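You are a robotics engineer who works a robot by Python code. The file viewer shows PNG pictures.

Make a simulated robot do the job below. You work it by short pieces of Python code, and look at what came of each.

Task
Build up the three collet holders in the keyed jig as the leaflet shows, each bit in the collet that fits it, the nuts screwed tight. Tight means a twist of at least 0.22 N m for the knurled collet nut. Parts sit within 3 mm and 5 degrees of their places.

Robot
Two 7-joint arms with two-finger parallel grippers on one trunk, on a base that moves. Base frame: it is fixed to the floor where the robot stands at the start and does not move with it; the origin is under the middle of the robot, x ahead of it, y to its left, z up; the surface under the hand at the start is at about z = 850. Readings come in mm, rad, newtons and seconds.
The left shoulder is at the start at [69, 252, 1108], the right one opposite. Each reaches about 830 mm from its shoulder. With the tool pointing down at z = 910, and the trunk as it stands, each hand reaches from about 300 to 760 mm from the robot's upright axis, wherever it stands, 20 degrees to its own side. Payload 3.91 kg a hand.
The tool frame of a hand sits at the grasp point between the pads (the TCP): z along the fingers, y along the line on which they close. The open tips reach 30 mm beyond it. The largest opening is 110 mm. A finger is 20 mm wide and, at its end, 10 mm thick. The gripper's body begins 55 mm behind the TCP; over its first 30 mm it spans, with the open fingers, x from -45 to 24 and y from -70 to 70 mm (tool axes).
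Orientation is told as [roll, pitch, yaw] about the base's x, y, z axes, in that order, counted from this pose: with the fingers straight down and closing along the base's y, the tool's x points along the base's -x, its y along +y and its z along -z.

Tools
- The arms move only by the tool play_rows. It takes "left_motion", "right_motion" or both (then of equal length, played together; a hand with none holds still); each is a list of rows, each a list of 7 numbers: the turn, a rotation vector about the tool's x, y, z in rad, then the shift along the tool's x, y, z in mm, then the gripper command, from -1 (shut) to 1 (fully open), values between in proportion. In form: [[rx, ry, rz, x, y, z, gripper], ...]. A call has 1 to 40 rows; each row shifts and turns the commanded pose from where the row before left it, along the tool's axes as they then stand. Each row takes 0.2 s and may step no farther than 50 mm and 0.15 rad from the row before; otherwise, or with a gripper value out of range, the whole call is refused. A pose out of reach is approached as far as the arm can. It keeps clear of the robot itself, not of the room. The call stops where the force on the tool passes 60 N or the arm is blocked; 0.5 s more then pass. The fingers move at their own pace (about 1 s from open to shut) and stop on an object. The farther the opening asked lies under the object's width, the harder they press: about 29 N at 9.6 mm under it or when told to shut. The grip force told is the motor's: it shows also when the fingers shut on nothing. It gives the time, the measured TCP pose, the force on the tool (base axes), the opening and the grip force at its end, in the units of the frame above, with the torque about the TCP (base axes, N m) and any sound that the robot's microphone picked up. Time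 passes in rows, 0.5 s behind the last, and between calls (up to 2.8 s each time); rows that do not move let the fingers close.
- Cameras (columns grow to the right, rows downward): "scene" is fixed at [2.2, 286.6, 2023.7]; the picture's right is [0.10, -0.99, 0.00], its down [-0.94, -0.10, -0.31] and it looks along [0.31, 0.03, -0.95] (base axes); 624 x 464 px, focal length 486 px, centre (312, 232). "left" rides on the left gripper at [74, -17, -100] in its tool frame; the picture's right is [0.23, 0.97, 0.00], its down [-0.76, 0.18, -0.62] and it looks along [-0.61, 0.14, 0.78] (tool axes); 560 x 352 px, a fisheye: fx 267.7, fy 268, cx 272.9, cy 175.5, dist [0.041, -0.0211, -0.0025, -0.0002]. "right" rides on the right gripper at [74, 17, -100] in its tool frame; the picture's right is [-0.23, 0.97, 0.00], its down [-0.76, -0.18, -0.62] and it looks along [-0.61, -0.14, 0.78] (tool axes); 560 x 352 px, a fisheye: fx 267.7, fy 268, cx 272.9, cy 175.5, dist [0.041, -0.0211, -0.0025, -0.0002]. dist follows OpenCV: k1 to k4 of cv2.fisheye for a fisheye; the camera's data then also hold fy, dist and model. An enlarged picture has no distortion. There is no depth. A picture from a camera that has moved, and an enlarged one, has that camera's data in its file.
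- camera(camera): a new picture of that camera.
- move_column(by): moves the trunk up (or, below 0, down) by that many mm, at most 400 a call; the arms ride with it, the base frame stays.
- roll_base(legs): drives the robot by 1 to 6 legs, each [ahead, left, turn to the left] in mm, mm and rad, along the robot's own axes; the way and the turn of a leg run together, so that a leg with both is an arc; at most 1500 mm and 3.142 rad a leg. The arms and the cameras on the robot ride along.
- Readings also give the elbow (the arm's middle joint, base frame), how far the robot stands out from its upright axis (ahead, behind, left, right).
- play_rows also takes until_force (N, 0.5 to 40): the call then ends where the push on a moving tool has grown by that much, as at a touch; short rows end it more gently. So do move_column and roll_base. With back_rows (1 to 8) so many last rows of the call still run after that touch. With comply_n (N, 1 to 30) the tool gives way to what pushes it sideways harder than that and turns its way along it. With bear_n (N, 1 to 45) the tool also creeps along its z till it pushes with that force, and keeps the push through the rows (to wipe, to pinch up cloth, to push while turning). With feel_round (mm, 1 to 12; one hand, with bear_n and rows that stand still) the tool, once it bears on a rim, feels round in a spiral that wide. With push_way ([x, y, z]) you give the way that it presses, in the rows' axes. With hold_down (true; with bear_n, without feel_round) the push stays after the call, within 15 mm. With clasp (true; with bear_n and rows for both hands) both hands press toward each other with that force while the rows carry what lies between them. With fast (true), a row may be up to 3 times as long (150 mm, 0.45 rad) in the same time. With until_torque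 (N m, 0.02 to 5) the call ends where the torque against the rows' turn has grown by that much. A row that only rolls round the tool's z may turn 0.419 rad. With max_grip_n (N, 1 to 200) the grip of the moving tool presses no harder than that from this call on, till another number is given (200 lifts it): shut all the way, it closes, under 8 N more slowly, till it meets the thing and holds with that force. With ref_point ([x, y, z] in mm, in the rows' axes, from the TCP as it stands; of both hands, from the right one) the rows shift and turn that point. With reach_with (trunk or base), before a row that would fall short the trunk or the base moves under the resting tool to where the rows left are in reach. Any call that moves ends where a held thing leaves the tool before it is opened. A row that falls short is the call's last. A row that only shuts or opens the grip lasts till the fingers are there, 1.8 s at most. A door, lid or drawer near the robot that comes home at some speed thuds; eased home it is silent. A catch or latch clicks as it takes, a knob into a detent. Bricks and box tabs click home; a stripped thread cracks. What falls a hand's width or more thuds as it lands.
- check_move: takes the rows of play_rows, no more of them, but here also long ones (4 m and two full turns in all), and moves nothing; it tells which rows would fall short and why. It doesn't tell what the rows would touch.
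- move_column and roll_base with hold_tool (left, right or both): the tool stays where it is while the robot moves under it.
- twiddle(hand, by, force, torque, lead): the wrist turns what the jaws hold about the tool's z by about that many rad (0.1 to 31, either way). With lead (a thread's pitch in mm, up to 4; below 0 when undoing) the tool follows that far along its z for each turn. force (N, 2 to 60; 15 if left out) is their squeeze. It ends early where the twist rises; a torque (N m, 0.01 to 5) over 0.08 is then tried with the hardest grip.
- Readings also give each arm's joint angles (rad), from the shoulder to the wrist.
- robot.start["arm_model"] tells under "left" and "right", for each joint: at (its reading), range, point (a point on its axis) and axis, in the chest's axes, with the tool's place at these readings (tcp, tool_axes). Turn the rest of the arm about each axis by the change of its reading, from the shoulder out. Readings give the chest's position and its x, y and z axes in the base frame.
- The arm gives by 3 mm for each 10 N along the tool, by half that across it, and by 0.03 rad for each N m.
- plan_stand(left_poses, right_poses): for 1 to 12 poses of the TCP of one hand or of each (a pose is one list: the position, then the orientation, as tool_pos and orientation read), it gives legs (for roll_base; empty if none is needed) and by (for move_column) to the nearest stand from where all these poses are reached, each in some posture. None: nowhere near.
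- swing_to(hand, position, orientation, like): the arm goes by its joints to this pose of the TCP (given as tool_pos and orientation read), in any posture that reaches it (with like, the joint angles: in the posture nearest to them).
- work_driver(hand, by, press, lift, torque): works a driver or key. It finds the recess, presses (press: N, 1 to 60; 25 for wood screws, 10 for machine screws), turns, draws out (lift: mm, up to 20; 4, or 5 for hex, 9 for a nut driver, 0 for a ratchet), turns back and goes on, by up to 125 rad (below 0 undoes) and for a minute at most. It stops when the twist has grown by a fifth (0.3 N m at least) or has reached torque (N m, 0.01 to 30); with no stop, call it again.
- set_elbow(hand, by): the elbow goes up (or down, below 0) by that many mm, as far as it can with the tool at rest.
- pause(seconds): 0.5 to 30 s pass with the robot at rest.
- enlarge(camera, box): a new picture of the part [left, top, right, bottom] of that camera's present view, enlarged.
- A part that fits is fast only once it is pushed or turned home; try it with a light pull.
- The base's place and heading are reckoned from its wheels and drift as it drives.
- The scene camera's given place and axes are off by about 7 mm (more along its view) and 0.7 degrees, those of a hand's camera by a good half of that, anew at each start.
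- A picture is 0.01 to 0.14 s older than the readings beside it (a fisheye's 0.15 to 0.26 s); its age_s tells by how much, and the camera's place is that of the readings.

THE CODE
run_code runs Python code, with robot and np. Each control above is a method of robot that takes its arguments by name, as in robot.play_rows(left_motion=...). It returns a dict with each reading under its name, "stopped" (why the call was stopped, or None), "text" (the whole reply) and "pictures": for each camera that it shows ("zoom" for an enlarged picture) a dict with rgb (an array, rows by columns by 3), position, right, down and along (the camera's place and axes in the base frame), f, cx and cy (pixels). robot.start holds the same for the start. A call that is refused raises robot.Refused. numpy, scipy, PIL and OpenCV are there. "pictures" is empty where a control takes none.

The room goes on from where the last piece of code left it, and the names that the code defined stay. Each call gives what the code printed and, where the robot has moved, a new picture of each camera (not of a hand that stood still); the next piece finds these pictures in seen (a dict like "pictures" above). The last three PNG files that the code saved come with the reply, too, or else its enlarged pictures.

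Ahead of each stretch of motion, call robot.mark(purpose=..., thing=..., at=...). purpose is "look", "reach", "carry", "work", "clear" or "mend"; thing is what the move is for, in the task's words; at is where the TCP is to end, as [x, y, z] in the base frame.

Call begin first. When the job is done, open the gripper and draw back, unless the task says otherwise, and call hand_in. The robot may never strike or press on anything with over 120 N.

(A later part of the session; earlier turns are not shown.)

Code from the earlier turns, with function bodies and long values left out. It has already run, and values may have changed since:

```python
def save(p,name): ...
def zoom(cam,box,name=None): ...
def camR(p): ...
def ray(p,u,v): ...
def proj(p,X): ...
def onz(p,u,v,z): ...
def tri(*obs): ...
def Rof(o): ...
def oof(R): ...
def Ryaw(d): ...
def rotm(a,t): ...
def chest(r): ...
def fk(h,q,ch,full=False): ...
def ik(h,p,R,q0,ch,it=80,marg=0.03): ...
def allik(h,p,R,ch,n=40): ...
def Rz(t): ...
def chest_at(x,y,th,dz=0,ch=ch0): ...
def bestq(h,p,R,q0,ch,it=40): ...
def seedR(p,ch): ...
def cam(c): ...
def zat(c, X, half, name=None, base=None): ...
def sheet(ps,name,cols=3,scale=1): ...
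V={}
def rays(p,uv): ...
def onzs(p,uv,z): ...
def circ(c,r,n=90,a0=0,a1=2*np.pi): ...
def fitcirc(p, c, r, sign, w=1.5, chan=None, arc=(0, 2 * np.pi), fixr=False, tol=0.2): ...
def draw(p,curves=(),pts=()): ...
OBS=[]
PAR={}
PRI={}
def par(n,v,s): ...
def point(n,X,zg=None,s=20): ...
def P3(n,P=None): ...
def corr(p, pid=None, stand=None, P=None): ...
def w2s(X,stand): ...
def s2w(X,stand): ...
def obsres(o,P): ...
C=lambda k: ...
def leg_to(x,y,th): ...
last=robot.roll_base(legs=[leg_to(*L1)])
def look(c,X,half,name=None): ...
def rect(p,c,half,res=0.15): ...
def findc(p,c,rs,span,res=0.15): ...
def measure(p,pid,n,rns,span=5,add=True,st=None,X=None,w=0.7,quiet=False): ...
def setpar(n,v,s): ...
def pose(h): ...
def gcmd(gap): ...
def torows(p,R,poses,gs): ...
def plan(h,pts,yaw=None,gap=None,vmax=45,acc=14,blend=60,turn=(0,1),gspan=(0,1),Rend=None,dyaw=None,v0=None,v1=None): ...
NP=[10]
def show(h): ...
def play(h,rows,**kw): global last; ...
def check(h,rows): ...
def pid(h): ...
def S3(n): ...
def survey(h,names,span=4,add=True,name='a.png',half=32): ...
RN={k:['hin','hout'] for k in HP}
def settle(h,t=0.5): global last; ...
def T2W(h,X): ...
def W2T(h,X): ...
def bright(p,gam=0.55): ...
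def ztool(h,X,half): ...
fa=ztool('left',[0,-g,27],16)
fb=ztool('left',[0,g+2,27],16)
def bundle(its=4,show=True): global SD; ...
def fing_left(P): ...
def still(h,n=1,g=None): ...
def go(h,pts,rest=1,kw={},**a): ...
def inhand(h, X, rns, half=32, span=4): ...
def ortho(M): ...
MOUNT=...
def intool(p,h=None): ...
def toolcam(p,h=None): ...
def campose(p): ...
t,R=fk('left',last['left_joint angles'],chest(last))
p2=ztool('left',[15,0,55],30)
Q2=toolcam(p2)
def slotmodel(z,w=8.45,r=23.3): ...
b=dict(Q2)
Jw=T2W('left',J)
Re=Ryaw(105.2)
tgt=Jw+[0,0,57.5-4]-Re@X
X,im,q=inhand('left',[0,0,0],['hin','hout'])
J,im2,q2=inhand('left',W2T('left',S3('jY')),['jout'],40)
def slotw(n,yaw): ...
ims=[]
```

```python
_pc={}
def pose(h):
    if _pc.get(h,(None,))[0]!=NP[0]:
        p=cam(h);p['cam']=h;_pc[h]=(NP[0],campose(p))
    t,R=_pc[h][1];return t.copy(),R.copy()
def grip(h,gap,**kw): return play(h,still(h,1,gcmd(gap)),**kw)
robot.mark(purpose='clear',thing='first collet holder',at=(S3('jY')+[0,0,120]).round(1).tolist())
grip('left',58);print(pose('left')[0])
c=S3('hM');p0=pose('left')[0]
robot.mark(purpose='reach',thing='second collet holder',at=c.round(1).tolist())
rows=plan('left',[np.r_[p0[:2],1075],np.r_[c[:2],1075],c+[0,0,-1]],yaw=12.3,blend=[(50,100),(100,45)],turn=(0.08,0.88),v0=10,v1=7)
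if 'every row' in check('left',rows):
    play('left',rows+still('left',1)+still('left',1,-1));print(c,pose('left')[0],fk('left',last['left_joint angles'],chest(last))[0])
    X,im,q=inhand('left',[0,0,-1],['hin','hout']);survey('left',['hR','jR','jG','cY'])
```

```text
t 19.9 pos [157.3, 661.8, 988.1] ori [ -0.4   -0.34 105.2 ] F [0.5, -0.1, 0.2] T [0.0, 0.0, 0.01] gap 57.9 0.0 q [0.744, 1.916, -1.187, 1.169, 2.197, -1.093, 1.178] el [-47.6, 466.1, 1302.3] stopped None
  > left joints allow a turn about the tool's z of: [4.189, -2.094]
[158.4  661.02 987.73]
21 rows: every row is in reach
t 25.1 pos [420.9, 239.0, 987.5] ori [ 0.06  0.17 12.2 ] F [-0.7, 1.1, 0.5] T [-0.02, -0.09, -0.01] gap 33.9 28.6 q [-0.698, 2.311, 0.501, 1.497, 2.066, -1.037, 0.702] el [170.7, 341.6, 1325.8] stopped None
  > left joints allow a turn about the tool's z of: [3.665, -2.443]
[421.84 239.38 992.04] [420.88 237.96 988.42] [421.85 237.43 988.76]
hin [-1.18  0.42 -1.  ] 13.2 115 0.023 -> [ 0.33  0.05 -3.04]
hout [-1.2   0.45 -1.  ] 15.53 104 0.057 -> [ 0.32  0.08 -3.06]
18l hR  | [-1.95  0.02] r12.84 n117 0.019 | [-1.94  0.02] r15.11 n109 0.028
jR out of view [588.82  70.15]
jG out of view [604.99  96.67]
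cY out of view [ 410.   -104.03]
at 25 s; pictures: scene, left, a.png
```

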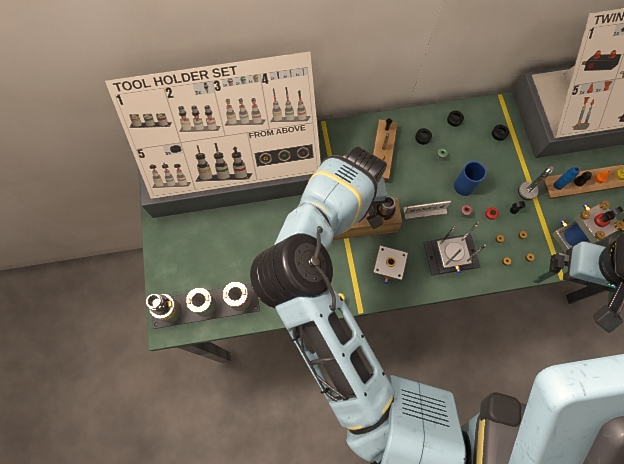

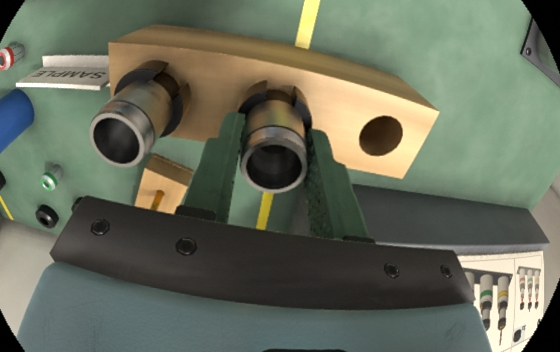

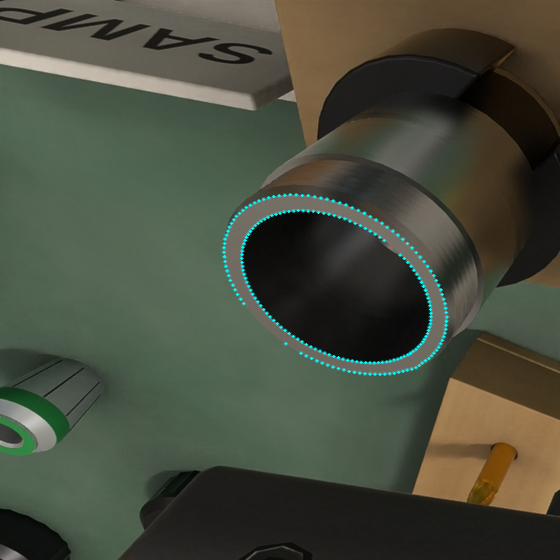

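```python
def carry_holder(n,yaw,thing):
    global X,J
    p0=pose('left')[0];j=S3(n)
    robot.mark(purpose='carry',thing=thing,at=(j+[0,0,58]).round(1).tolist())
    rows=plan('left',[np.r_[p0[:2],1125],np.r_[j[:2],1125],np.r_[j[:2],1025]],yaw=yaw,blend=[(50,100),(100,45)],turn=(0.2,0.85),v0=7,v1=6)
    if 'every row' in check('left',rows):
        play('left',rows+still('left',1));print(j,pose('left')[0])
        X,im,q=inhand('left',[0,0,-2],['hin','hout'])
        J,im2,q2=inhand('left',W2T('left',S3(n))-[0,0,1.5],['jout'],40)
        print('holder top',X,'socket',J,'vertical in tool',pose('left')[1].T@[0,0,-1000])
        p2=ztool('left',[15,0,55],30);b=toolcam(p2);b['rgb']=bright(p2)
        sheet([draw(b,[slotmodel(57.5)+X,slotmodel(38)+X,circ(X+[0,0,57.5],23.3),slotmodel(-7,7.3,27)+J]),im2],'a.png')
carry_holder('jG',105.2,'second collet holder')
```

```text
24 rows: every row is in reach
t 31.0 pos [178.7, 576.6, 1025.0] ori [ -0.11   0.   105.2 ] F [0.2, -0.3, -6.8] T [-0.02, -0.01, 0.0] gap 33.9 29.2 q [0.904, 2.03, -1.121, 1.534, 1.993, -1.161, 1.513] el [-87.7, 462.9, 1327.1] stopped None
  > left joints allow a turn about the tool's z of: [4.538, -1.92]
[178.87 577.94 930.11] [ 178.98  577.59 1026.06]
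hin [-0.42  0.22 -2.  ] 13.08 106 0.024 -> [ 0.39  0.02 -3.1 ]
hout [-0.45  0.21 -2.  ] 15.38 94 0.061 -> [ 0.33  0.02 -3.06]
jout [ 1.57  0.15 94.45] 27.87 70 0.052 -> [ 1.14  0.26 95.63]
holder top [ 0.36  0.02 -3.08] socket [ 1.14  0.26 95.63] vertical in tool [  -0.16    1.76 1000.  ]
at 31 s; pictures: scene, left, a.png
```

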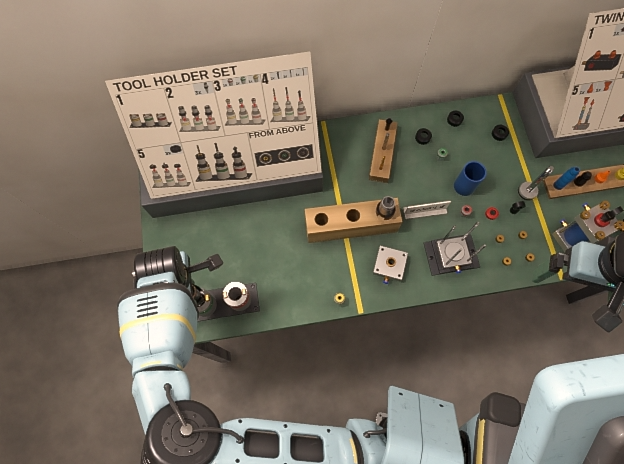

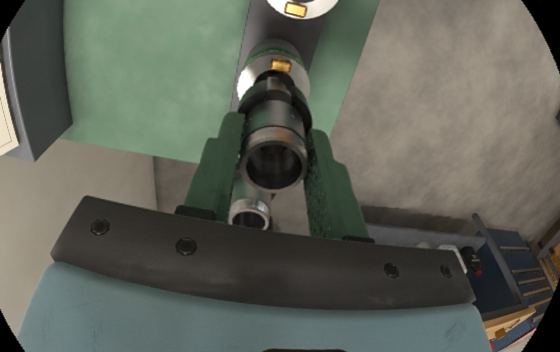

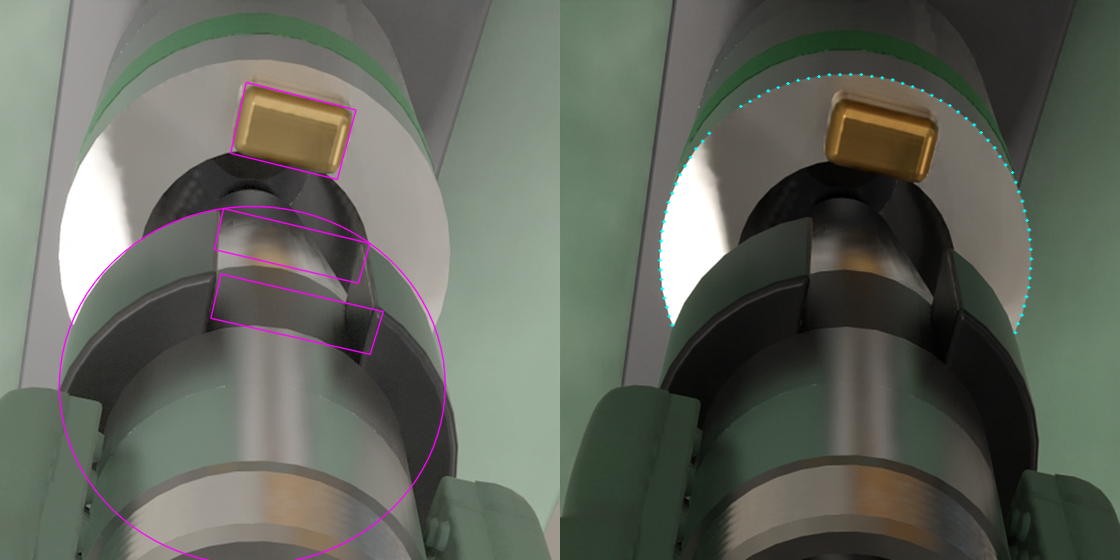

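```python
def seat_holder(n,yaw):
    global X,J
    Jw=T2W('left',J);Re=Ryaw(yaw);tgt=Jw+[0,0,60.4-7]-Re@X
    go('left',[tgt],yaw=yaw,vmax=5,acc=5,v1=1.0,rest=0,kw=dict(until_force=10));print(tgt,pose('left')[0])
    X,im,q=inhand('left',X,['hin','hout'])
    J,im2,q2=inhand('left',X+[0,0,60],['jout'],40)
    print(J-X);sheet([im,bright(im2)],'a.png')
seat_holder('jG',104.5)
```

```text
t 33.9 pos [178.6, 577.8, 987.4] ori [ -0.06   0.   104.62] F [0.8, -0.2, -5.4] T [-0.03, 0.02, -0.01] gap 33.9 28.8 q [0.895, 1.979, -1.187, 1.524, 1.979, -1.077, 1.51] el [-74.4, 465.6, 1311.7] stopped stopped in row 12 (left hand): the force on the tool changed by as much as was asked; the commanded pose now lies on the row's line, as far along as the tool got
  > left joints allow a turn about the tool's z of: [4.538, -1.92]
  > stopped in row 12 (left hand): the force on the tool changed by as much as was asked; the commanded pose now lies on the row's line, as far along as the tool got
[179.13 576.81 980.75] [177.92 578.28 987.59]
hin [ 0.32  0.03 -3.08] 12.94 105 0.019 -> [ 0.34  0.03 -3.1 ]
hout [ 0.31  0.06 -3.08] 15.2 93 0.055 -> [ 0.26  0.07 -3.01]
jout [ 0.01  0.53 56.94] 28.0 53 0.071 -> [-0.1   0.56 57.18]
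[-0.41  0.51 60.24]
at 34 s; pictures: scene, left, a.png
```

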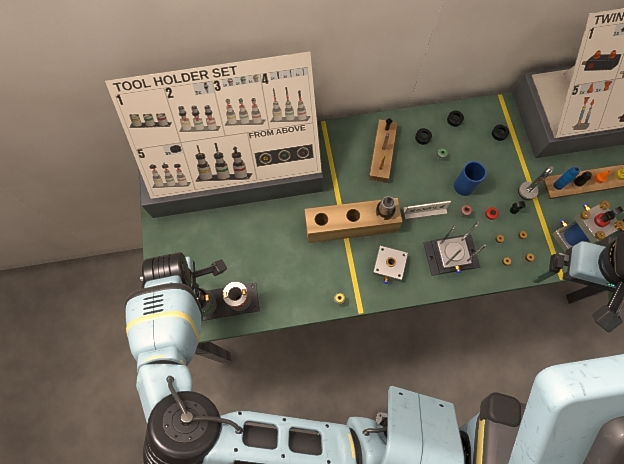

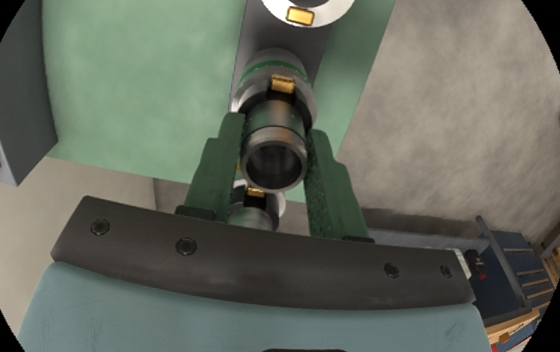

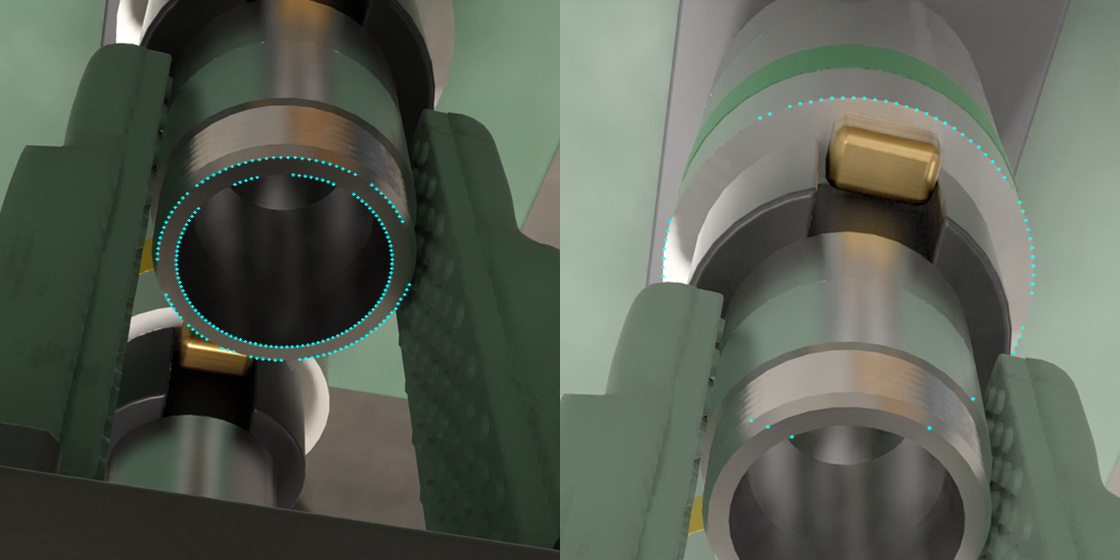

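```python
robot.mark(purpose='clear',thing='second collet holder',at=(S3('jG')+[0,0,120]).round(1).tolist())
grip('left',58);bundle(2,False)
c=S3('hR');p0=pose('left')[0]
robot.mark(purpose='reach',thing='third collet holder',at=c.round(1).tolist())
rows=plan('left',[np.r_[p0[:2],1075],np.r_[c[:2],1075],c+[0,0,0]],yaw=-26.3,blend=[(50,100),(100,45)],turn=(0.08,0.88),v0=10,v1=7)
if 'every row' in check('left',rows):
    play('left',rows+still('left',1)+still('left',1,-1));print(c,pose('left')[0],fk('left',last['left_joint angles'],chest(last))[0])
    X,im,q=inhand('left',[0,0,-1],['hin','hout']);survey('left',['cG','cR'])
    PB={}
    for n,Xb in[('drill',[560,165,930]),('reamer',[617,160,930]),('csk',[675,155,925])]: PB[n]=look('left',Xb,55)
    PBid=pid('left');sheet(list(PB.values()),'b.png')
```

```text
t 35.0 pos [179.8, 576.0, 985.4] ori [ -0.06   0.   104.62] F [0.4, -0.6, 0.5] T [0.01, -0.01, -0.02] gap 57.5 0.1 q [0.894, 1.976, -1.189, 1.525, 1.977, -1.073, 1.511] el [-78.7, 466.2, 1310.7] stopped None
  > left joints allow a turn about the tool's z of: [4.538, -1.92]
bad [] extra [0.76]
25 rows: every row is in reach
t 41.1 pos [439.5, 163.3, 990.6] ori [  0.29   0.11 -26.13] F [0.3, -0.1, 0.9] T [-0.01, 0.07, -0.03] gap 33.8 29.1 q [1.503, 0.852, -1.121, 1.449, 1.311, -1.712, 0.237] el [185.1, 334.5, 1144.9] stopped None
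  > left joints allow a turn about the tool's z of: [3.142, -2.793]
[438.92 163.27 991.84] [440.49 162.46 990.46] [440.22 163.06 989.78]
hin [ 1.4   0.15 -1.  ] 12.94 117 0.021 -> [ 1.43  0.14 -1.04]
hout [ 1.39  0.18 -1.  ] 15.23 106 0.056 -> [ 1.43  0.17 -1.05]
22l cG  | [-3.7  -2.13] r5.16 n44 0.117
22l cR  | [0.75 0.71] r6.18 n120 0.080
at 41 s; pictures: scene, left, a.png, b.png
```

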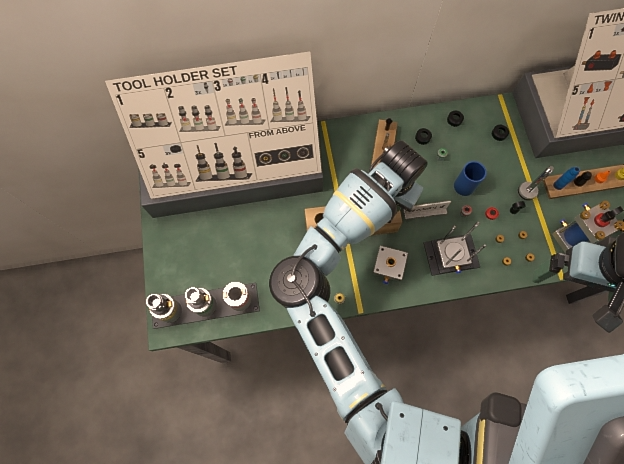

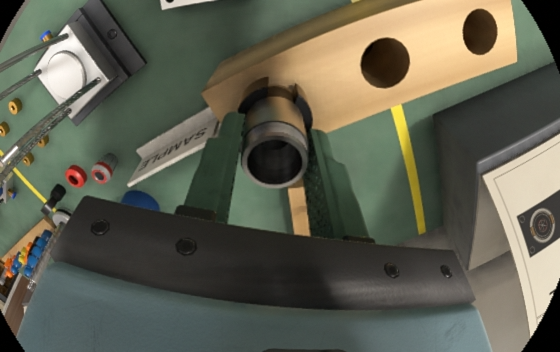

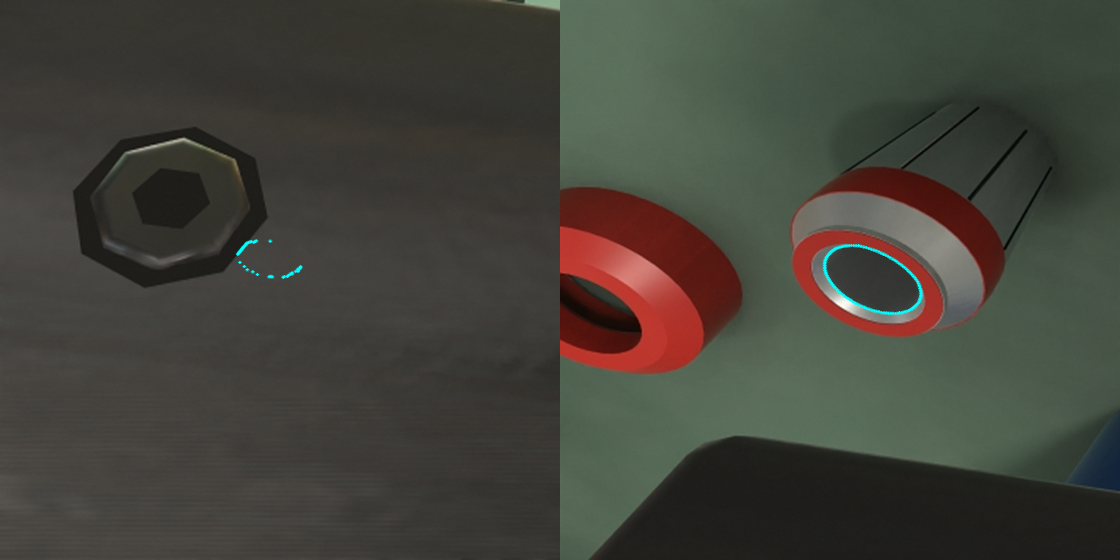

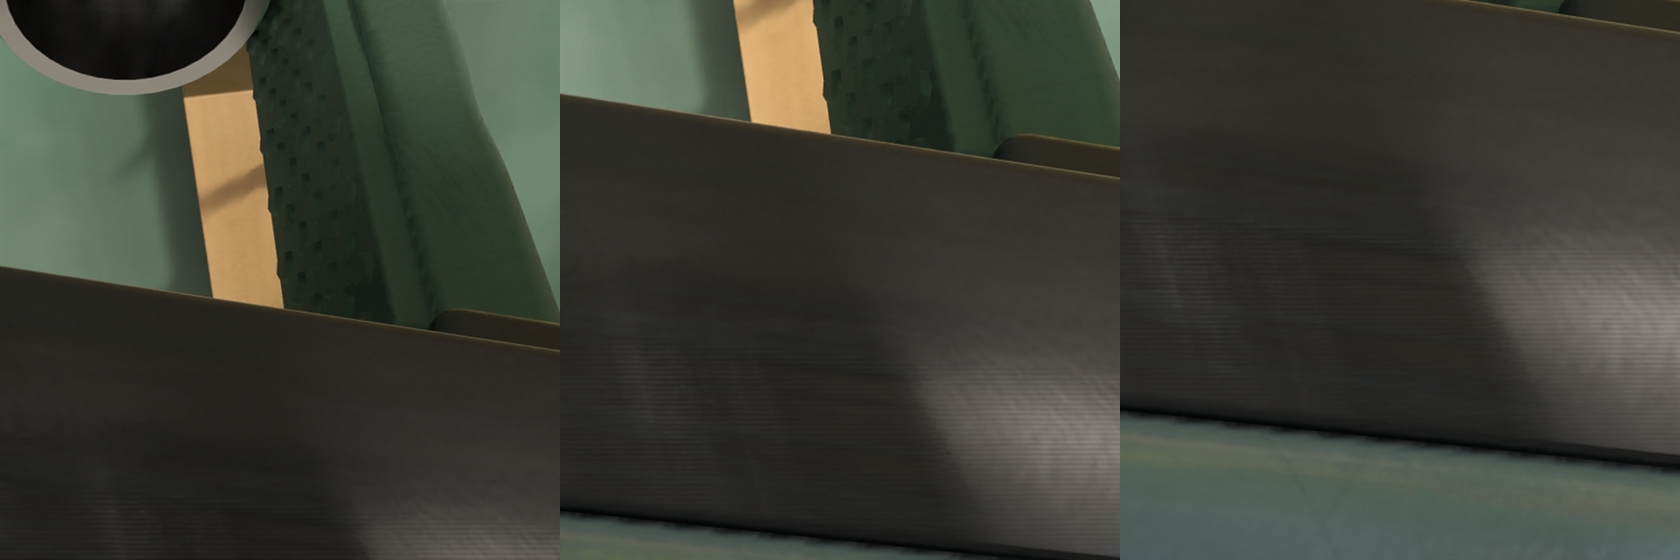

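```python
OBS[:]=[o for o in OBS if o[1]!='22l']
carry_holder('jR',-74.8,'third collet holder')
```

```text
20 rows: every row is in reach
t 45.8 pos [200.1, 497.0, 1024.3] ori [ -0.17  -0.17 -75.17] F [0.2, -0.2, -6.7] T [0.0, 0.0, 0.0] gap 33.8 28.9 q [1.693, 1.918, -1.473, 1.78, 1.616, -1.499, -1.281] el [-106.9, 474.8, 1236.1] stopped None
  > left joints allow a turn about the tool's z of: [1.571, -4.189]
[201.38 496.41 929.92] [ 200.55  498.29 1023.38]
hin [ 2.12 -0.   -2.  ] 12.81 119 0.021 -> [ 1.4   0.18 -0.99]
hout [ 2.09 -0.01 -2.  ] 15.07 94 0.021 -> [ 1.39  0.17 -1.02]
jout [-0.19 -0.67 91.95] 27.69 69 0.028 -> [-1.14 -0.45 94.47]
holder top [ 1.4   0.17 -1.01] socket [-1.14 -0.45 94.47] vertical in tool [  -1.42    1.13 1000.  ]
at 46 s; pictures: scene, left, a.png
```

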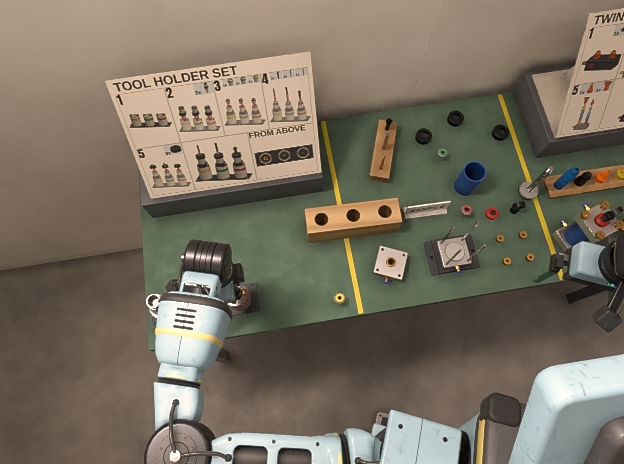

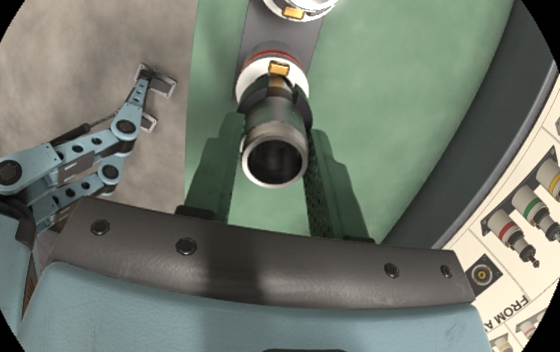

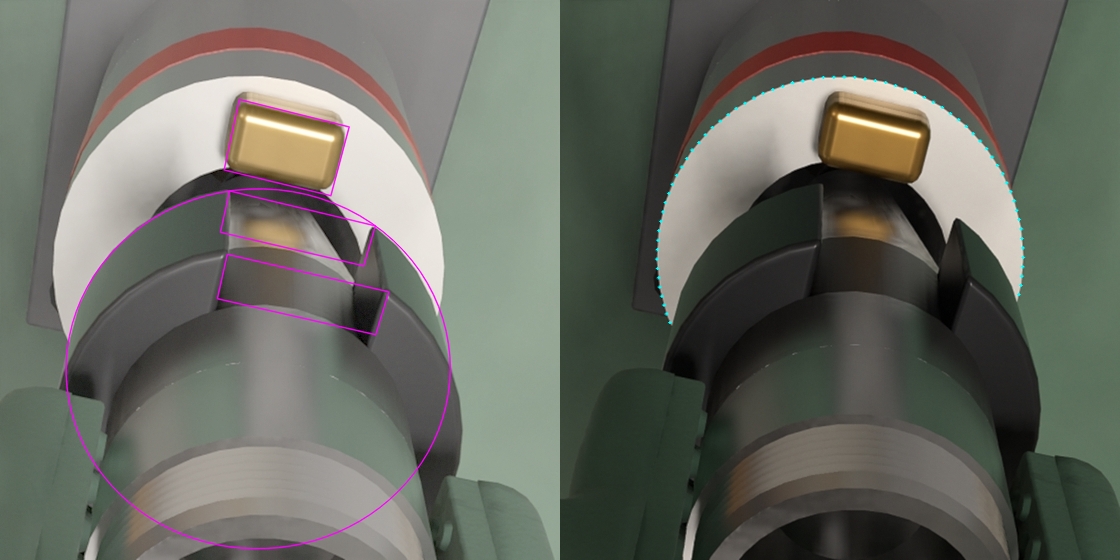

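```python
RN['jR']=['jout'];par('pose_'+pid('left'),np.zeros(6),[.7,.7,1.0,.002,.002,.002]);survey('left',['jR'],name='b.png')
seat_holder('jR',-75.0)
```

```text
23l jR  | [-1.3   1.11] r27.90 n69 0.030
t 48.6 pos [201.2, 494.2, 989.0] ori [  0.     0.11 -74.66] F [-1.5, -0.4, -5.0] T [0.0, -0.02, 0.0] gap 33.8 29.1 q [1.651, 1.908, -1.552, 1.782, 1.6, -1.379, -1.26] el [-101.9, 478.8, 1237.6] stopped stopped in row 12 (left hand): the force on the tool changed by as much as was asked; the commanded pose now lies on the row's line, as far along as the tool got
  > left joints allow a turn about the tool's z of: [1.745, -4.189]
  > stopped in row 12 (left hand): the force on the tool changed by as much as was asked; the commanded pose now lies on the row's line, as far along as the tool got
[200.47 495.78 981.3 ] [201.14 493.89 988.63]
hin [ 1.36  0.19 -1.01] 12.94 119 0.018 -> [ 1.37  0.19 -1.02]
hout [ 1.33  0.19 -1.01] 15.23 88 0.024 -> [ 1.36  0.18 -1.04]
jout [ 1.11 -0.01 58.97] 27.97 69 0.053 -> [ 0.9   0.04 59.43]
[-0.46 -0.15 60.46]
at 49 s; pictures: scene, left, b.png, a.png
```

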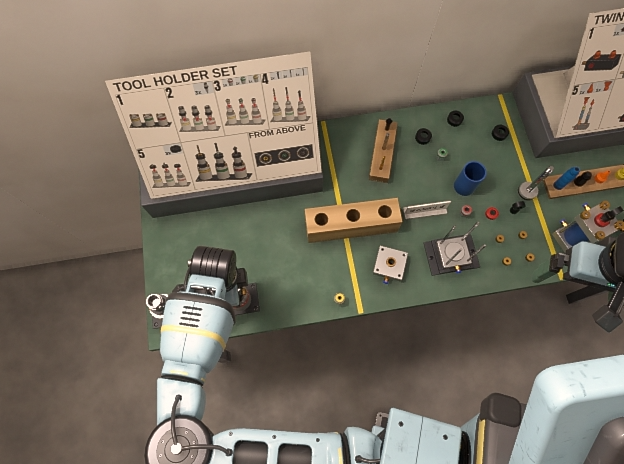

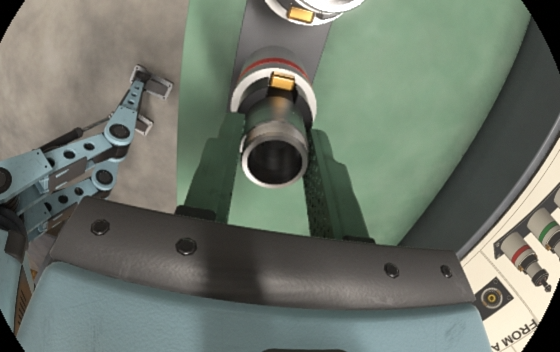

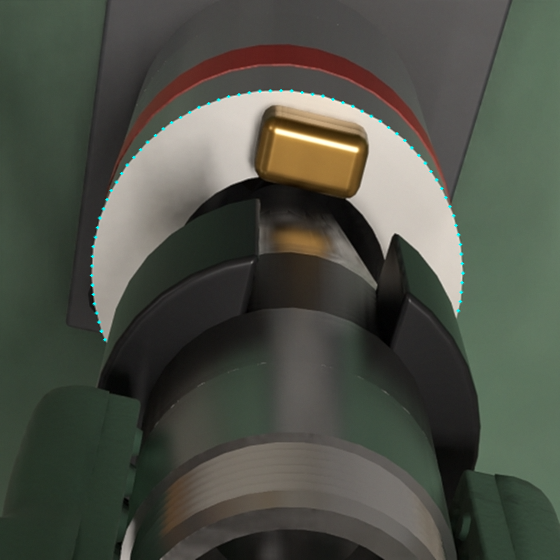

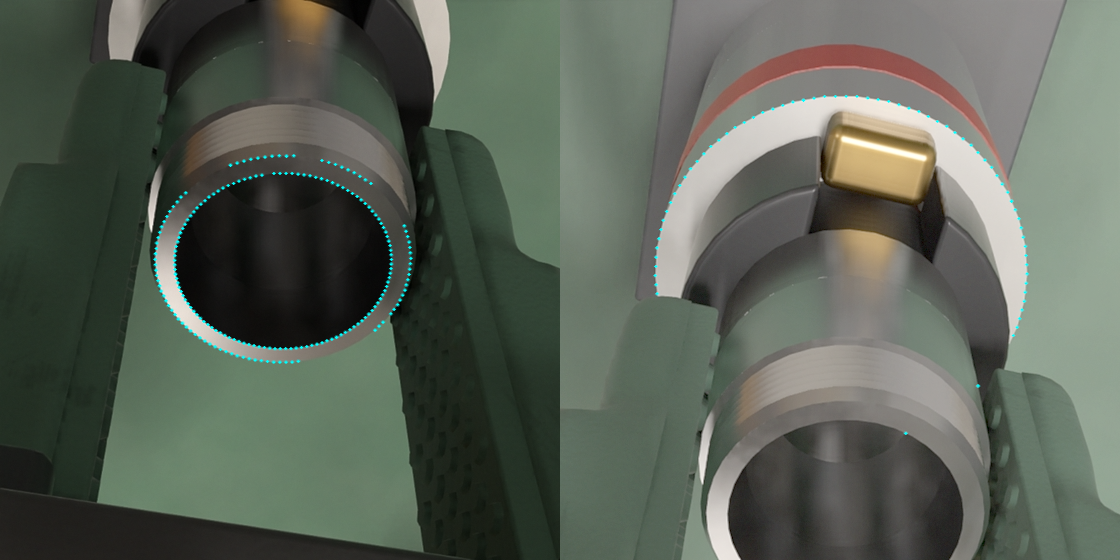

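```python
robot.mark(purpose='clear',thing='third collet holder',at=(S3('jR')+[0,0,120]).round(1).tolist())
grip('left',54);bundle(2)
c=S3('cY');p0=pose('left')[0]
robot.mark(purpose='reach',thing='yellow collet',at=(c+[0,0,15]).round(1).tolist())
rows=plan('left',[np.r_[p0[:2],1070],np.r_[c[:2],1040],c+[0,0,48]],yaw=-35,gap=48,blend=[(45,100),(100,60)],turn=(0.1,0.9),gspan=(0.3,0.8),v0=10,v1=7)
if 'every row' in check('left',rows):
    play('left',rows+still('left',1));print(c,pose('left')[0],fk('left',last['left_joint angles'],chest(last))[0])
    survey('left',['cY'],half=24,name=None);bundle(2)
    ims=[]
    for k,n in[(pid('left')+'_cY','cY'),('22l_cR','cR')]:
        q=corr(V[k],k.split('_')[0],1);c=P3(n)
        if n=='cR': c=fitcirc(q,onz(q,307,283,c[2]),6.19,0,0.5)['c'];print(c-P3(n))
        ims.append(draw(q,[circ(c,PAR['r_'+n][0]),circ(c-[0,0,3.5],13),circ(c-[0,0,8.5],13),circ(c-[0,0,34],9.5)]))
    sheet(ims,'a.png',2,1.4)
```

```text
t 49.1 pos [200.8, 493.0, 989.1] ori [  0.11   0.11 -74.66] F [0.5, 0.5, -0.9] T [-0.02, -0.01, -0.05] gap 53.7 0.0 q [1.649, 1.908, -1.552, 1.787, 1.6, -1.377, -1.257] el [-100.8, 476.4, 1236.9] stopped None
  > left joints allow a turn about the tool's z of: [1.745, -4.189]
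bad [] extra [0.87]
cam_left [-0.68  1.78 -0.08 -1.63  1.57 -1.54] [0.26 0.61 0.72 1.14 1.3  1.46]
cam_right [-1.95  0.63  2.89  2.26  4.99 -0.44] [0.96 1.15 1.08 1.52 1.94 2.09]
cam_scene [  0.99  -2.02 -16.72   5.62  -8.42   0.03] [1.6  1.73 1.49 1.43 1.39 1.99]
stand1 [ 1.39 -2.14  0.46]
{'r_hin': 12.95, 'r_hout': 15.24, 'r_jin': 16.66, 'r_jout': 28.08, 'r_cout': 9.7, 'r_cG': 5.14, 'r_cR': 6.19, 'r_cY': 4.22}
14 rows: every row is in reach
t 52.4 pos [224.8, 254.9, 935.4] ori [ -0.29   0.17 -35.12] F [0.2, 0.3, 0.5] T [0.0, 0.02, -0.02] gap 53.7 0.1 q [1.429, 1.543, -1.459, 2.231, 1.367, -1.33, 0.269] el [12.0, 466.1, 1204.5] stopped None
  > left joints allow a turn about the tool's z of: [3.142, -2.618]
[224.95 253.83 886.4 ] [224.14 254.43 936.44] [224.11 255.07 934.52]
26l cY  | [ 0.89 -0.74] r4.27 n120 0.015
bad [('26l', 'cY', 'cY', 5.0)] extra [0.86]
cam_left [-0.69  1.65 -0.2  -1.55  1.79 -1.88] [0.26 0.61 0.71 1.14 1.29 1.45]
cam_right [-1.83  0.42  2.95  2.22  5.46 -0.61] [0.96 1.15 1.08 1.52 1.93 2.08]
cam_scene [  0.88  -2.59 -15.93   4.98  -8.33  -0.38] [1.59 1.71 1.4  1.39 1.38 1.97]
stand1 [ 1.19 -1.93  0.51]
{'r_hin': 12.94, 'r_hout': 15.22, 'r_jin': 16.64, 'r_jout': 28.05, 'r_cout': 9.7, 'r_cG': 5.13, 'r_cR': 6.18, 'r_cY': 4.23}
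[0.52 1.17 0.  ]
at 52 s; pictures: scene, left, a.png
```

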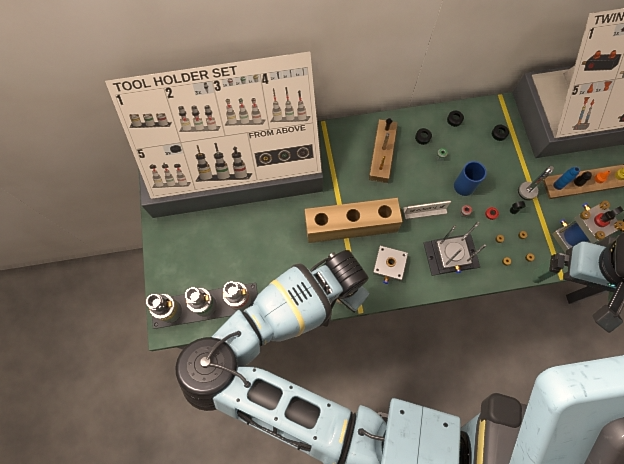

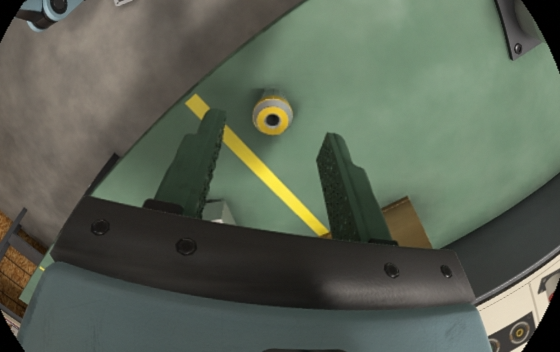

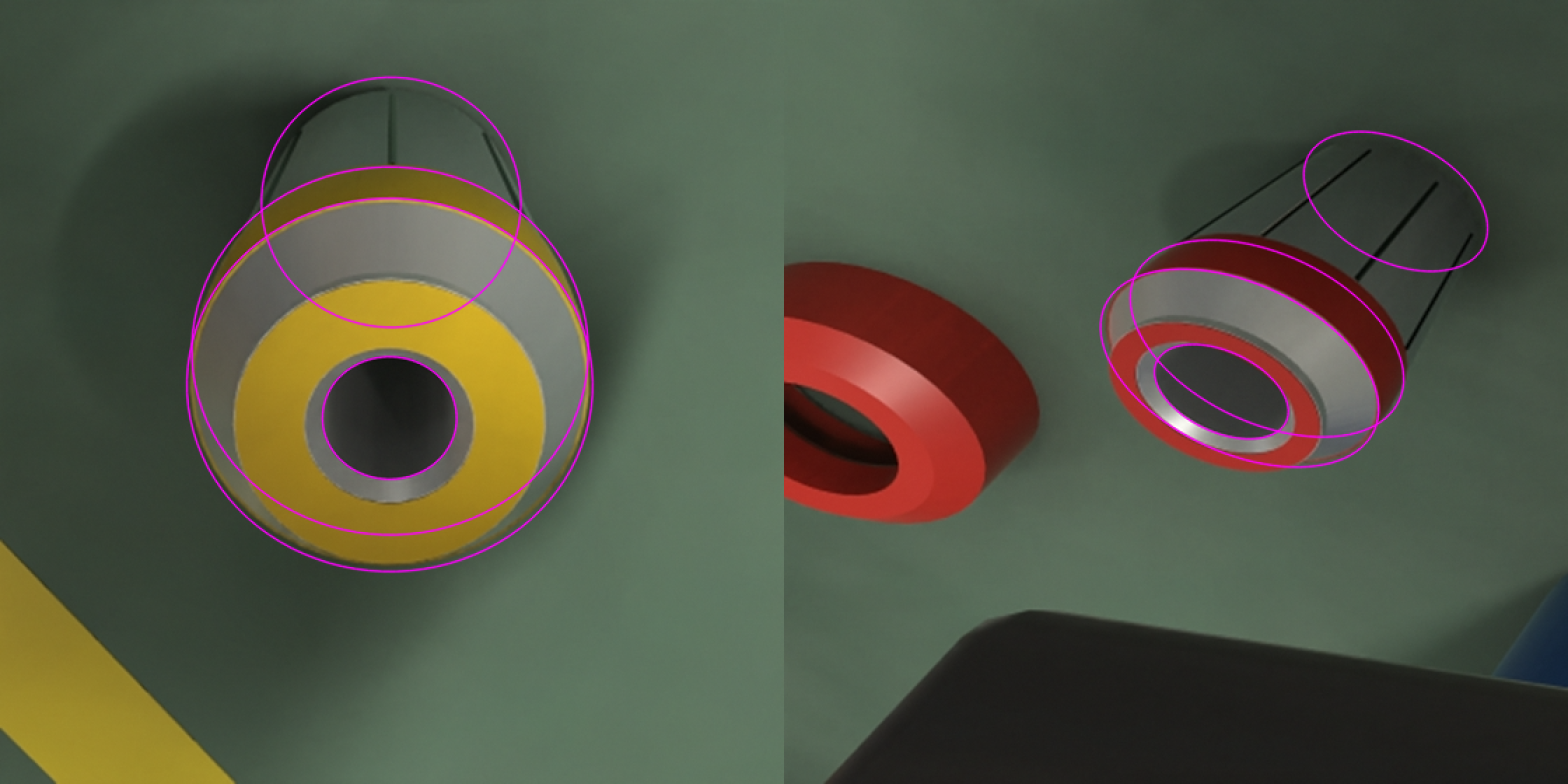

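```python
q=corr(V[pid('left')+'_cY']);f=fitcirc(q,findc(q,S3('cY'),[4.25],4),4.25,0,0.5);c=f['c'];print(c,S3('cY'))
f2=fitcirc(q,c+[0,0,1],9.6,0,0.6);print(f2['c'],f2['r']);setpar('r_cout',[f2['r']],0.3)
tgt=c+[0,0,17.5]
rows=plan('left',[tgt],yaw=-35,vmax=12,acc=6)
play('left',rows+still('left',1)+still('left',1,-1));print(tgt,pose('left')[0])
X,im,q=inhand('left',[0,0,16.5],['cout'],24);sheet([im],'b.png')
if 22<last['left_finger_gap']<27:
    j=S3('jY')+[0,0,60.3];p0=pose('left')[0]
    robot.mark(purpose='carry',thing='yellow collet',at=(j+[0,0,27]).round(1).tolist())
    rows=plan('left',[np.r_[p0[:2],1085],np.r_[j[:2],1095],j+[0,0,60]],yaw=15,blend=[(150,90),(100,35)],turn=(0.1,0.9),v0=10,v1=6)
    if 'every row' in check('left',rows):
        play('left',rows+still('left',1));print(j,pose('left')[0])
        X,im,q=inhand('left',X,['cout'],24)
        J,im2,q2=inhand('left',W2T('left',j),['hin','hout'],30)
        print(X,J);sheet([im,im2],'a.png')
```

```text
[225.32 253.31 887.15] [224.97 253.59 887.15]
[225.39 253.25 888.15] 9.782509254099988
t 54.4 pos [226.0, 253.0, 904.2] ori [  0.06  -0.29 -35.12] F [1.1, -0.5, 0.1] T [-0.03, -0.01, 0.02] gap 24.1 29.3 q [1.368, 1.506, -1.494, 2.196, 1.292, -1.253, 0.288] el [21.6, 463.9, 1194.6] stopped None
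  > left joints allow a turn about the tool's z of: [3.142, -2.618]
[225.32 253.31 904.65] [226.48 253.43 903.43]
cout [ 0.44  0.18 16.5 ] 9.84 108 0.071 -> [ 0.87  0.07 15.79]
19 rows: every row is in reach
t 58.7 pos [153.1, 659.8, 1048.4] ori [-0.34  0.11 15.13] F [-0.6, 0.5, -0.8] T [-0.02, -0.03, 0.01] gap 24.0 29.1 q [1.71, 1.881, -1.44, 1.169, 1.621, -1.583, -0.278] el [-95.0, 476.9, 1235.4] stopped None
  > left joints allow a turn about the tool's z of: [2.618, -3.142]
[155.89 660.32 990.15] [ 153.88  660.51 1048.24]
cout [ 0.9   0.09 15.79] 9.78 111 0.08 -> [ 0.87  0.1  15.84]
hin [-3.43 -0.85 58.09] 13.08 47 0.1 -> [-2.61 -1.03 56.38]
hout [-3.47 -0.36 58.09] 15.85 45 0.106 -> [-0.45 -1.04 51.78]
[ 0.87  0.1  15.84] [-1.53 -1.04 54.08]
at 59 s; pictures: scene, left, b.png, a.png
```

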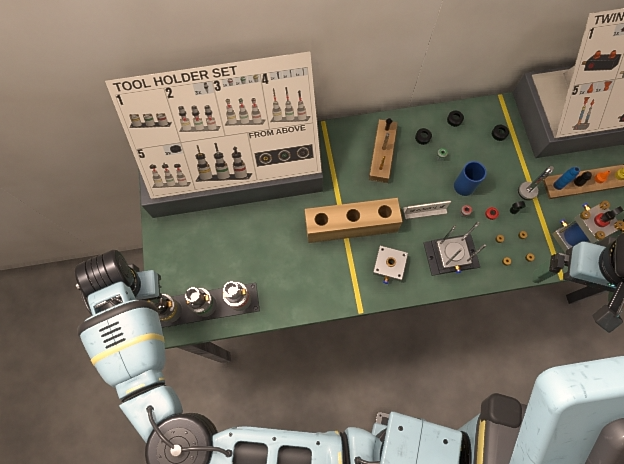

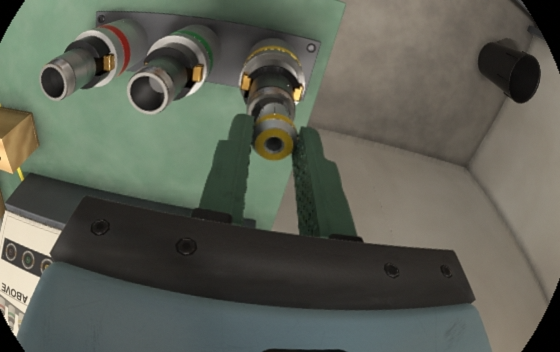

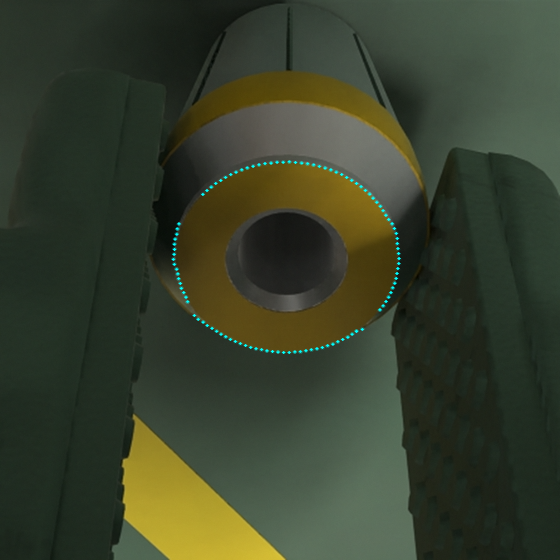

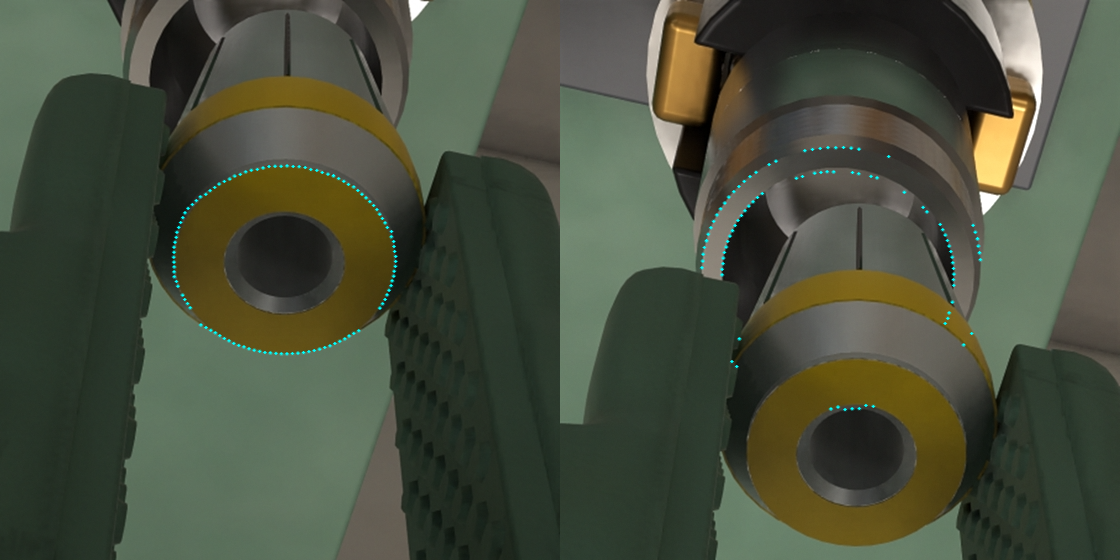

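```python
for k in 'YGR': point('t'+k,P3('j'+k)+[0,0,60.3],'top',3);RN['t'+k]=['hin','hout']
survey('left',['tG','tR'],name='b.png');bundle(2)
print([P3('t'+k)-P3('j'+k) for k in 'GR'])
JG,_,_=inhand('left',W2T('left',S3('tG')),['hin','hout'],30);print(JG,W2T('left',S3('tG')),W2T('left',j))
def halfring(q,X,rns=('hin','hout'),arc=1.5):
    c=findc(q,X,[PAR['r_'+r][0] for r in rns],3);out=[];Es=[]
    for rn in rns:
        f=fitcirc(q,c,PAR['r_'+rn][0],0,0.5,arc=(-arc,arc),tol=0.1);o=q['position']+(f['c']-q['position'])*PAR['r_'+rn][0]/f['r'];print(rn,f['c'],round(f['r'],2),f['n'],round(f['rms'],3),'->',o);out.append(o);Es.append(f['E'])
    return np.mean(out,0),draw(q,[],Es)
J,im=halfring(q2,W2T('left',j));sheet([im],'a.png')
```

```text
28l tG  | [1.26 0.05] r12.91 n99 0.016 | [1.26 0.05] r15.18 n120 0.019
28l tR  | [0.53 0.43] r12.90 n120 0.022 | [0.55 0.43] r15.19 n120 0.030
bad [] extra [0.96]
cam_left [-0.66  1.65 -0.25 -1.52  1.68 -1.78] [0.25 0.59 0.68 1.1  1.26 1.42]
cam_right [-1.84  0.33  2.86  2.25  5.43 -0.6 ] [0.94 1.12 1.05 1.52 1.93 2.08]
cam_scene [  0.87  -2.5  -15.93   4.95  -8.34  -0.37] [1.58 1.69 1.39 1.39 1.38 1.97]
stand1 [ 1.12 -1.98  0.65]
{'r_hin': 12.94, 'r_hout': 15.22, 'r_jin': 16.64, 'r_jout': 28.05, 'r_cG': 5.13, 'r_cR': 6.18, 'r_cY': 4.24, 'r_cout': 9.78}
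[array([ 1.43, -0.1 , 59.83]), array([ 0.77,  0.03, 59.83])]
hin [ -3.87 -85.92  58.96] 12.94 99 0.022 -> [ -3.85 -85.9   58.93]
hout [ -3.88 -85.92  58.96] 15.21 120 0.026 -> [ -3.92 -85.95  59.05]
[ -3.88 -85.93  58.99] [ -3.85 -85.94  58.96] [-2.02 -0.4  58.09]
hin [-2.88 -0.92 58.09] 12.91 105 0.024 -> [-3.07 -0.88 58.48]
hout [-2.93 -0.93 58.09] 15.18 85 0.02 -> [-3.15 -0.88 58.54]
at 59 s; pictures: b.png, a.png
```

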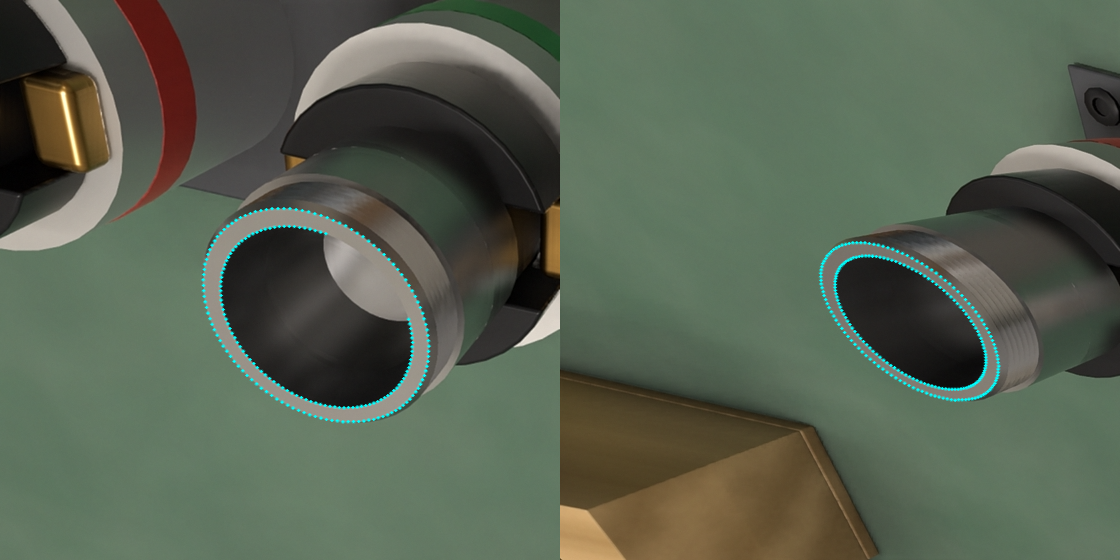

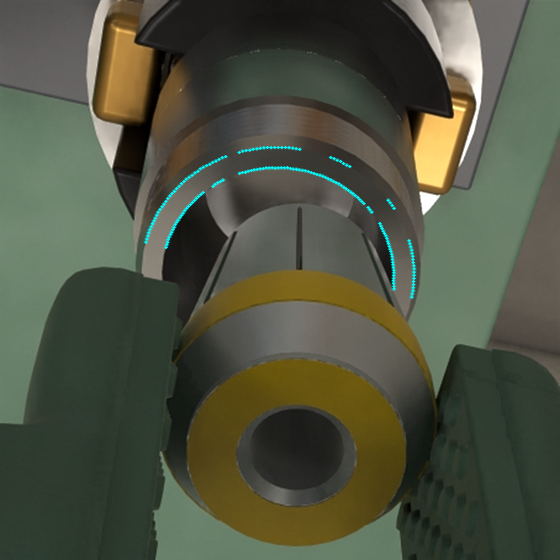

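```python
Jw=T2W('left',J);Re=Ryaw(15);a=Jw-Re@np.r_[X[:2],0]
go('left',[a+[0,0,52],a+[0,0,23]],yaw=15,vmax=5,acc=4,v1=1.0,blend=4,rest=0,kw=dict(until_force=4));print(a,pose('left')[0])
X,im,q=inhand('left',X,['cout'],24)
JG,im2,_=inhand('left',W2T('left',S3('tG')),['hin','hout'],30);print(JG)
p=ztool('left',[0,0,28],30);J,im3=halfring(toolcam(p),JG+[0.8,85,0]);sheet([im,im3],'a.png')
```

```text
t 61.4 pos [157.7, 660.4, 1016.2] ori [-0.11 -0.23 15.13] F [0.8, -1.0, 0.5] T [0.02, 0.02, 0.0] gap 24.0 28.8 q [1.7, 1.869, -1.536, 1.168, 1.663, -1.477, -0.274] el [-93.0, 476.4, 1229.0] stopped stopped in row 11 (left hand): the force on the tool changed by as much as was asked; the commanded pose now lies on the row's line, as far along as the tool got
  > left joints allow a turn about the tool's z of: [2.618, -3.142]
  > stopped in row 11 (left hand): the force on the tool changed by as much as was asked; the commanded pose now lies on the row's line, as far along as the tool got
[157.93 660.26 989.73] [ 158.58  660.79 1015.41]
cout [ 0.85  0.16 15.84] 9.79 113 0.07 -> [ 0.93  0.14 15.71]
hin [  1.08 -84.81  25.84] 12.84 113 0.018 -> [  0.52 -85.33  26.82]
hout [  1.08 -84.82  25.84] 15.1 120 0.023 -> [  0.52 -85.34  26.83]
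[  0.52 -85.34  26.83]
hin [ 1.12 -0.14 26.83] 13.03 81 0.025 -> [ 1.64 -0.27 25.91]
hout [ 1.14 -0.17 26.83] 15.27 85 0.026 -> [ 1.37 -0.22 26.43]
at 61 s; pictures: scene, left, a.png
```

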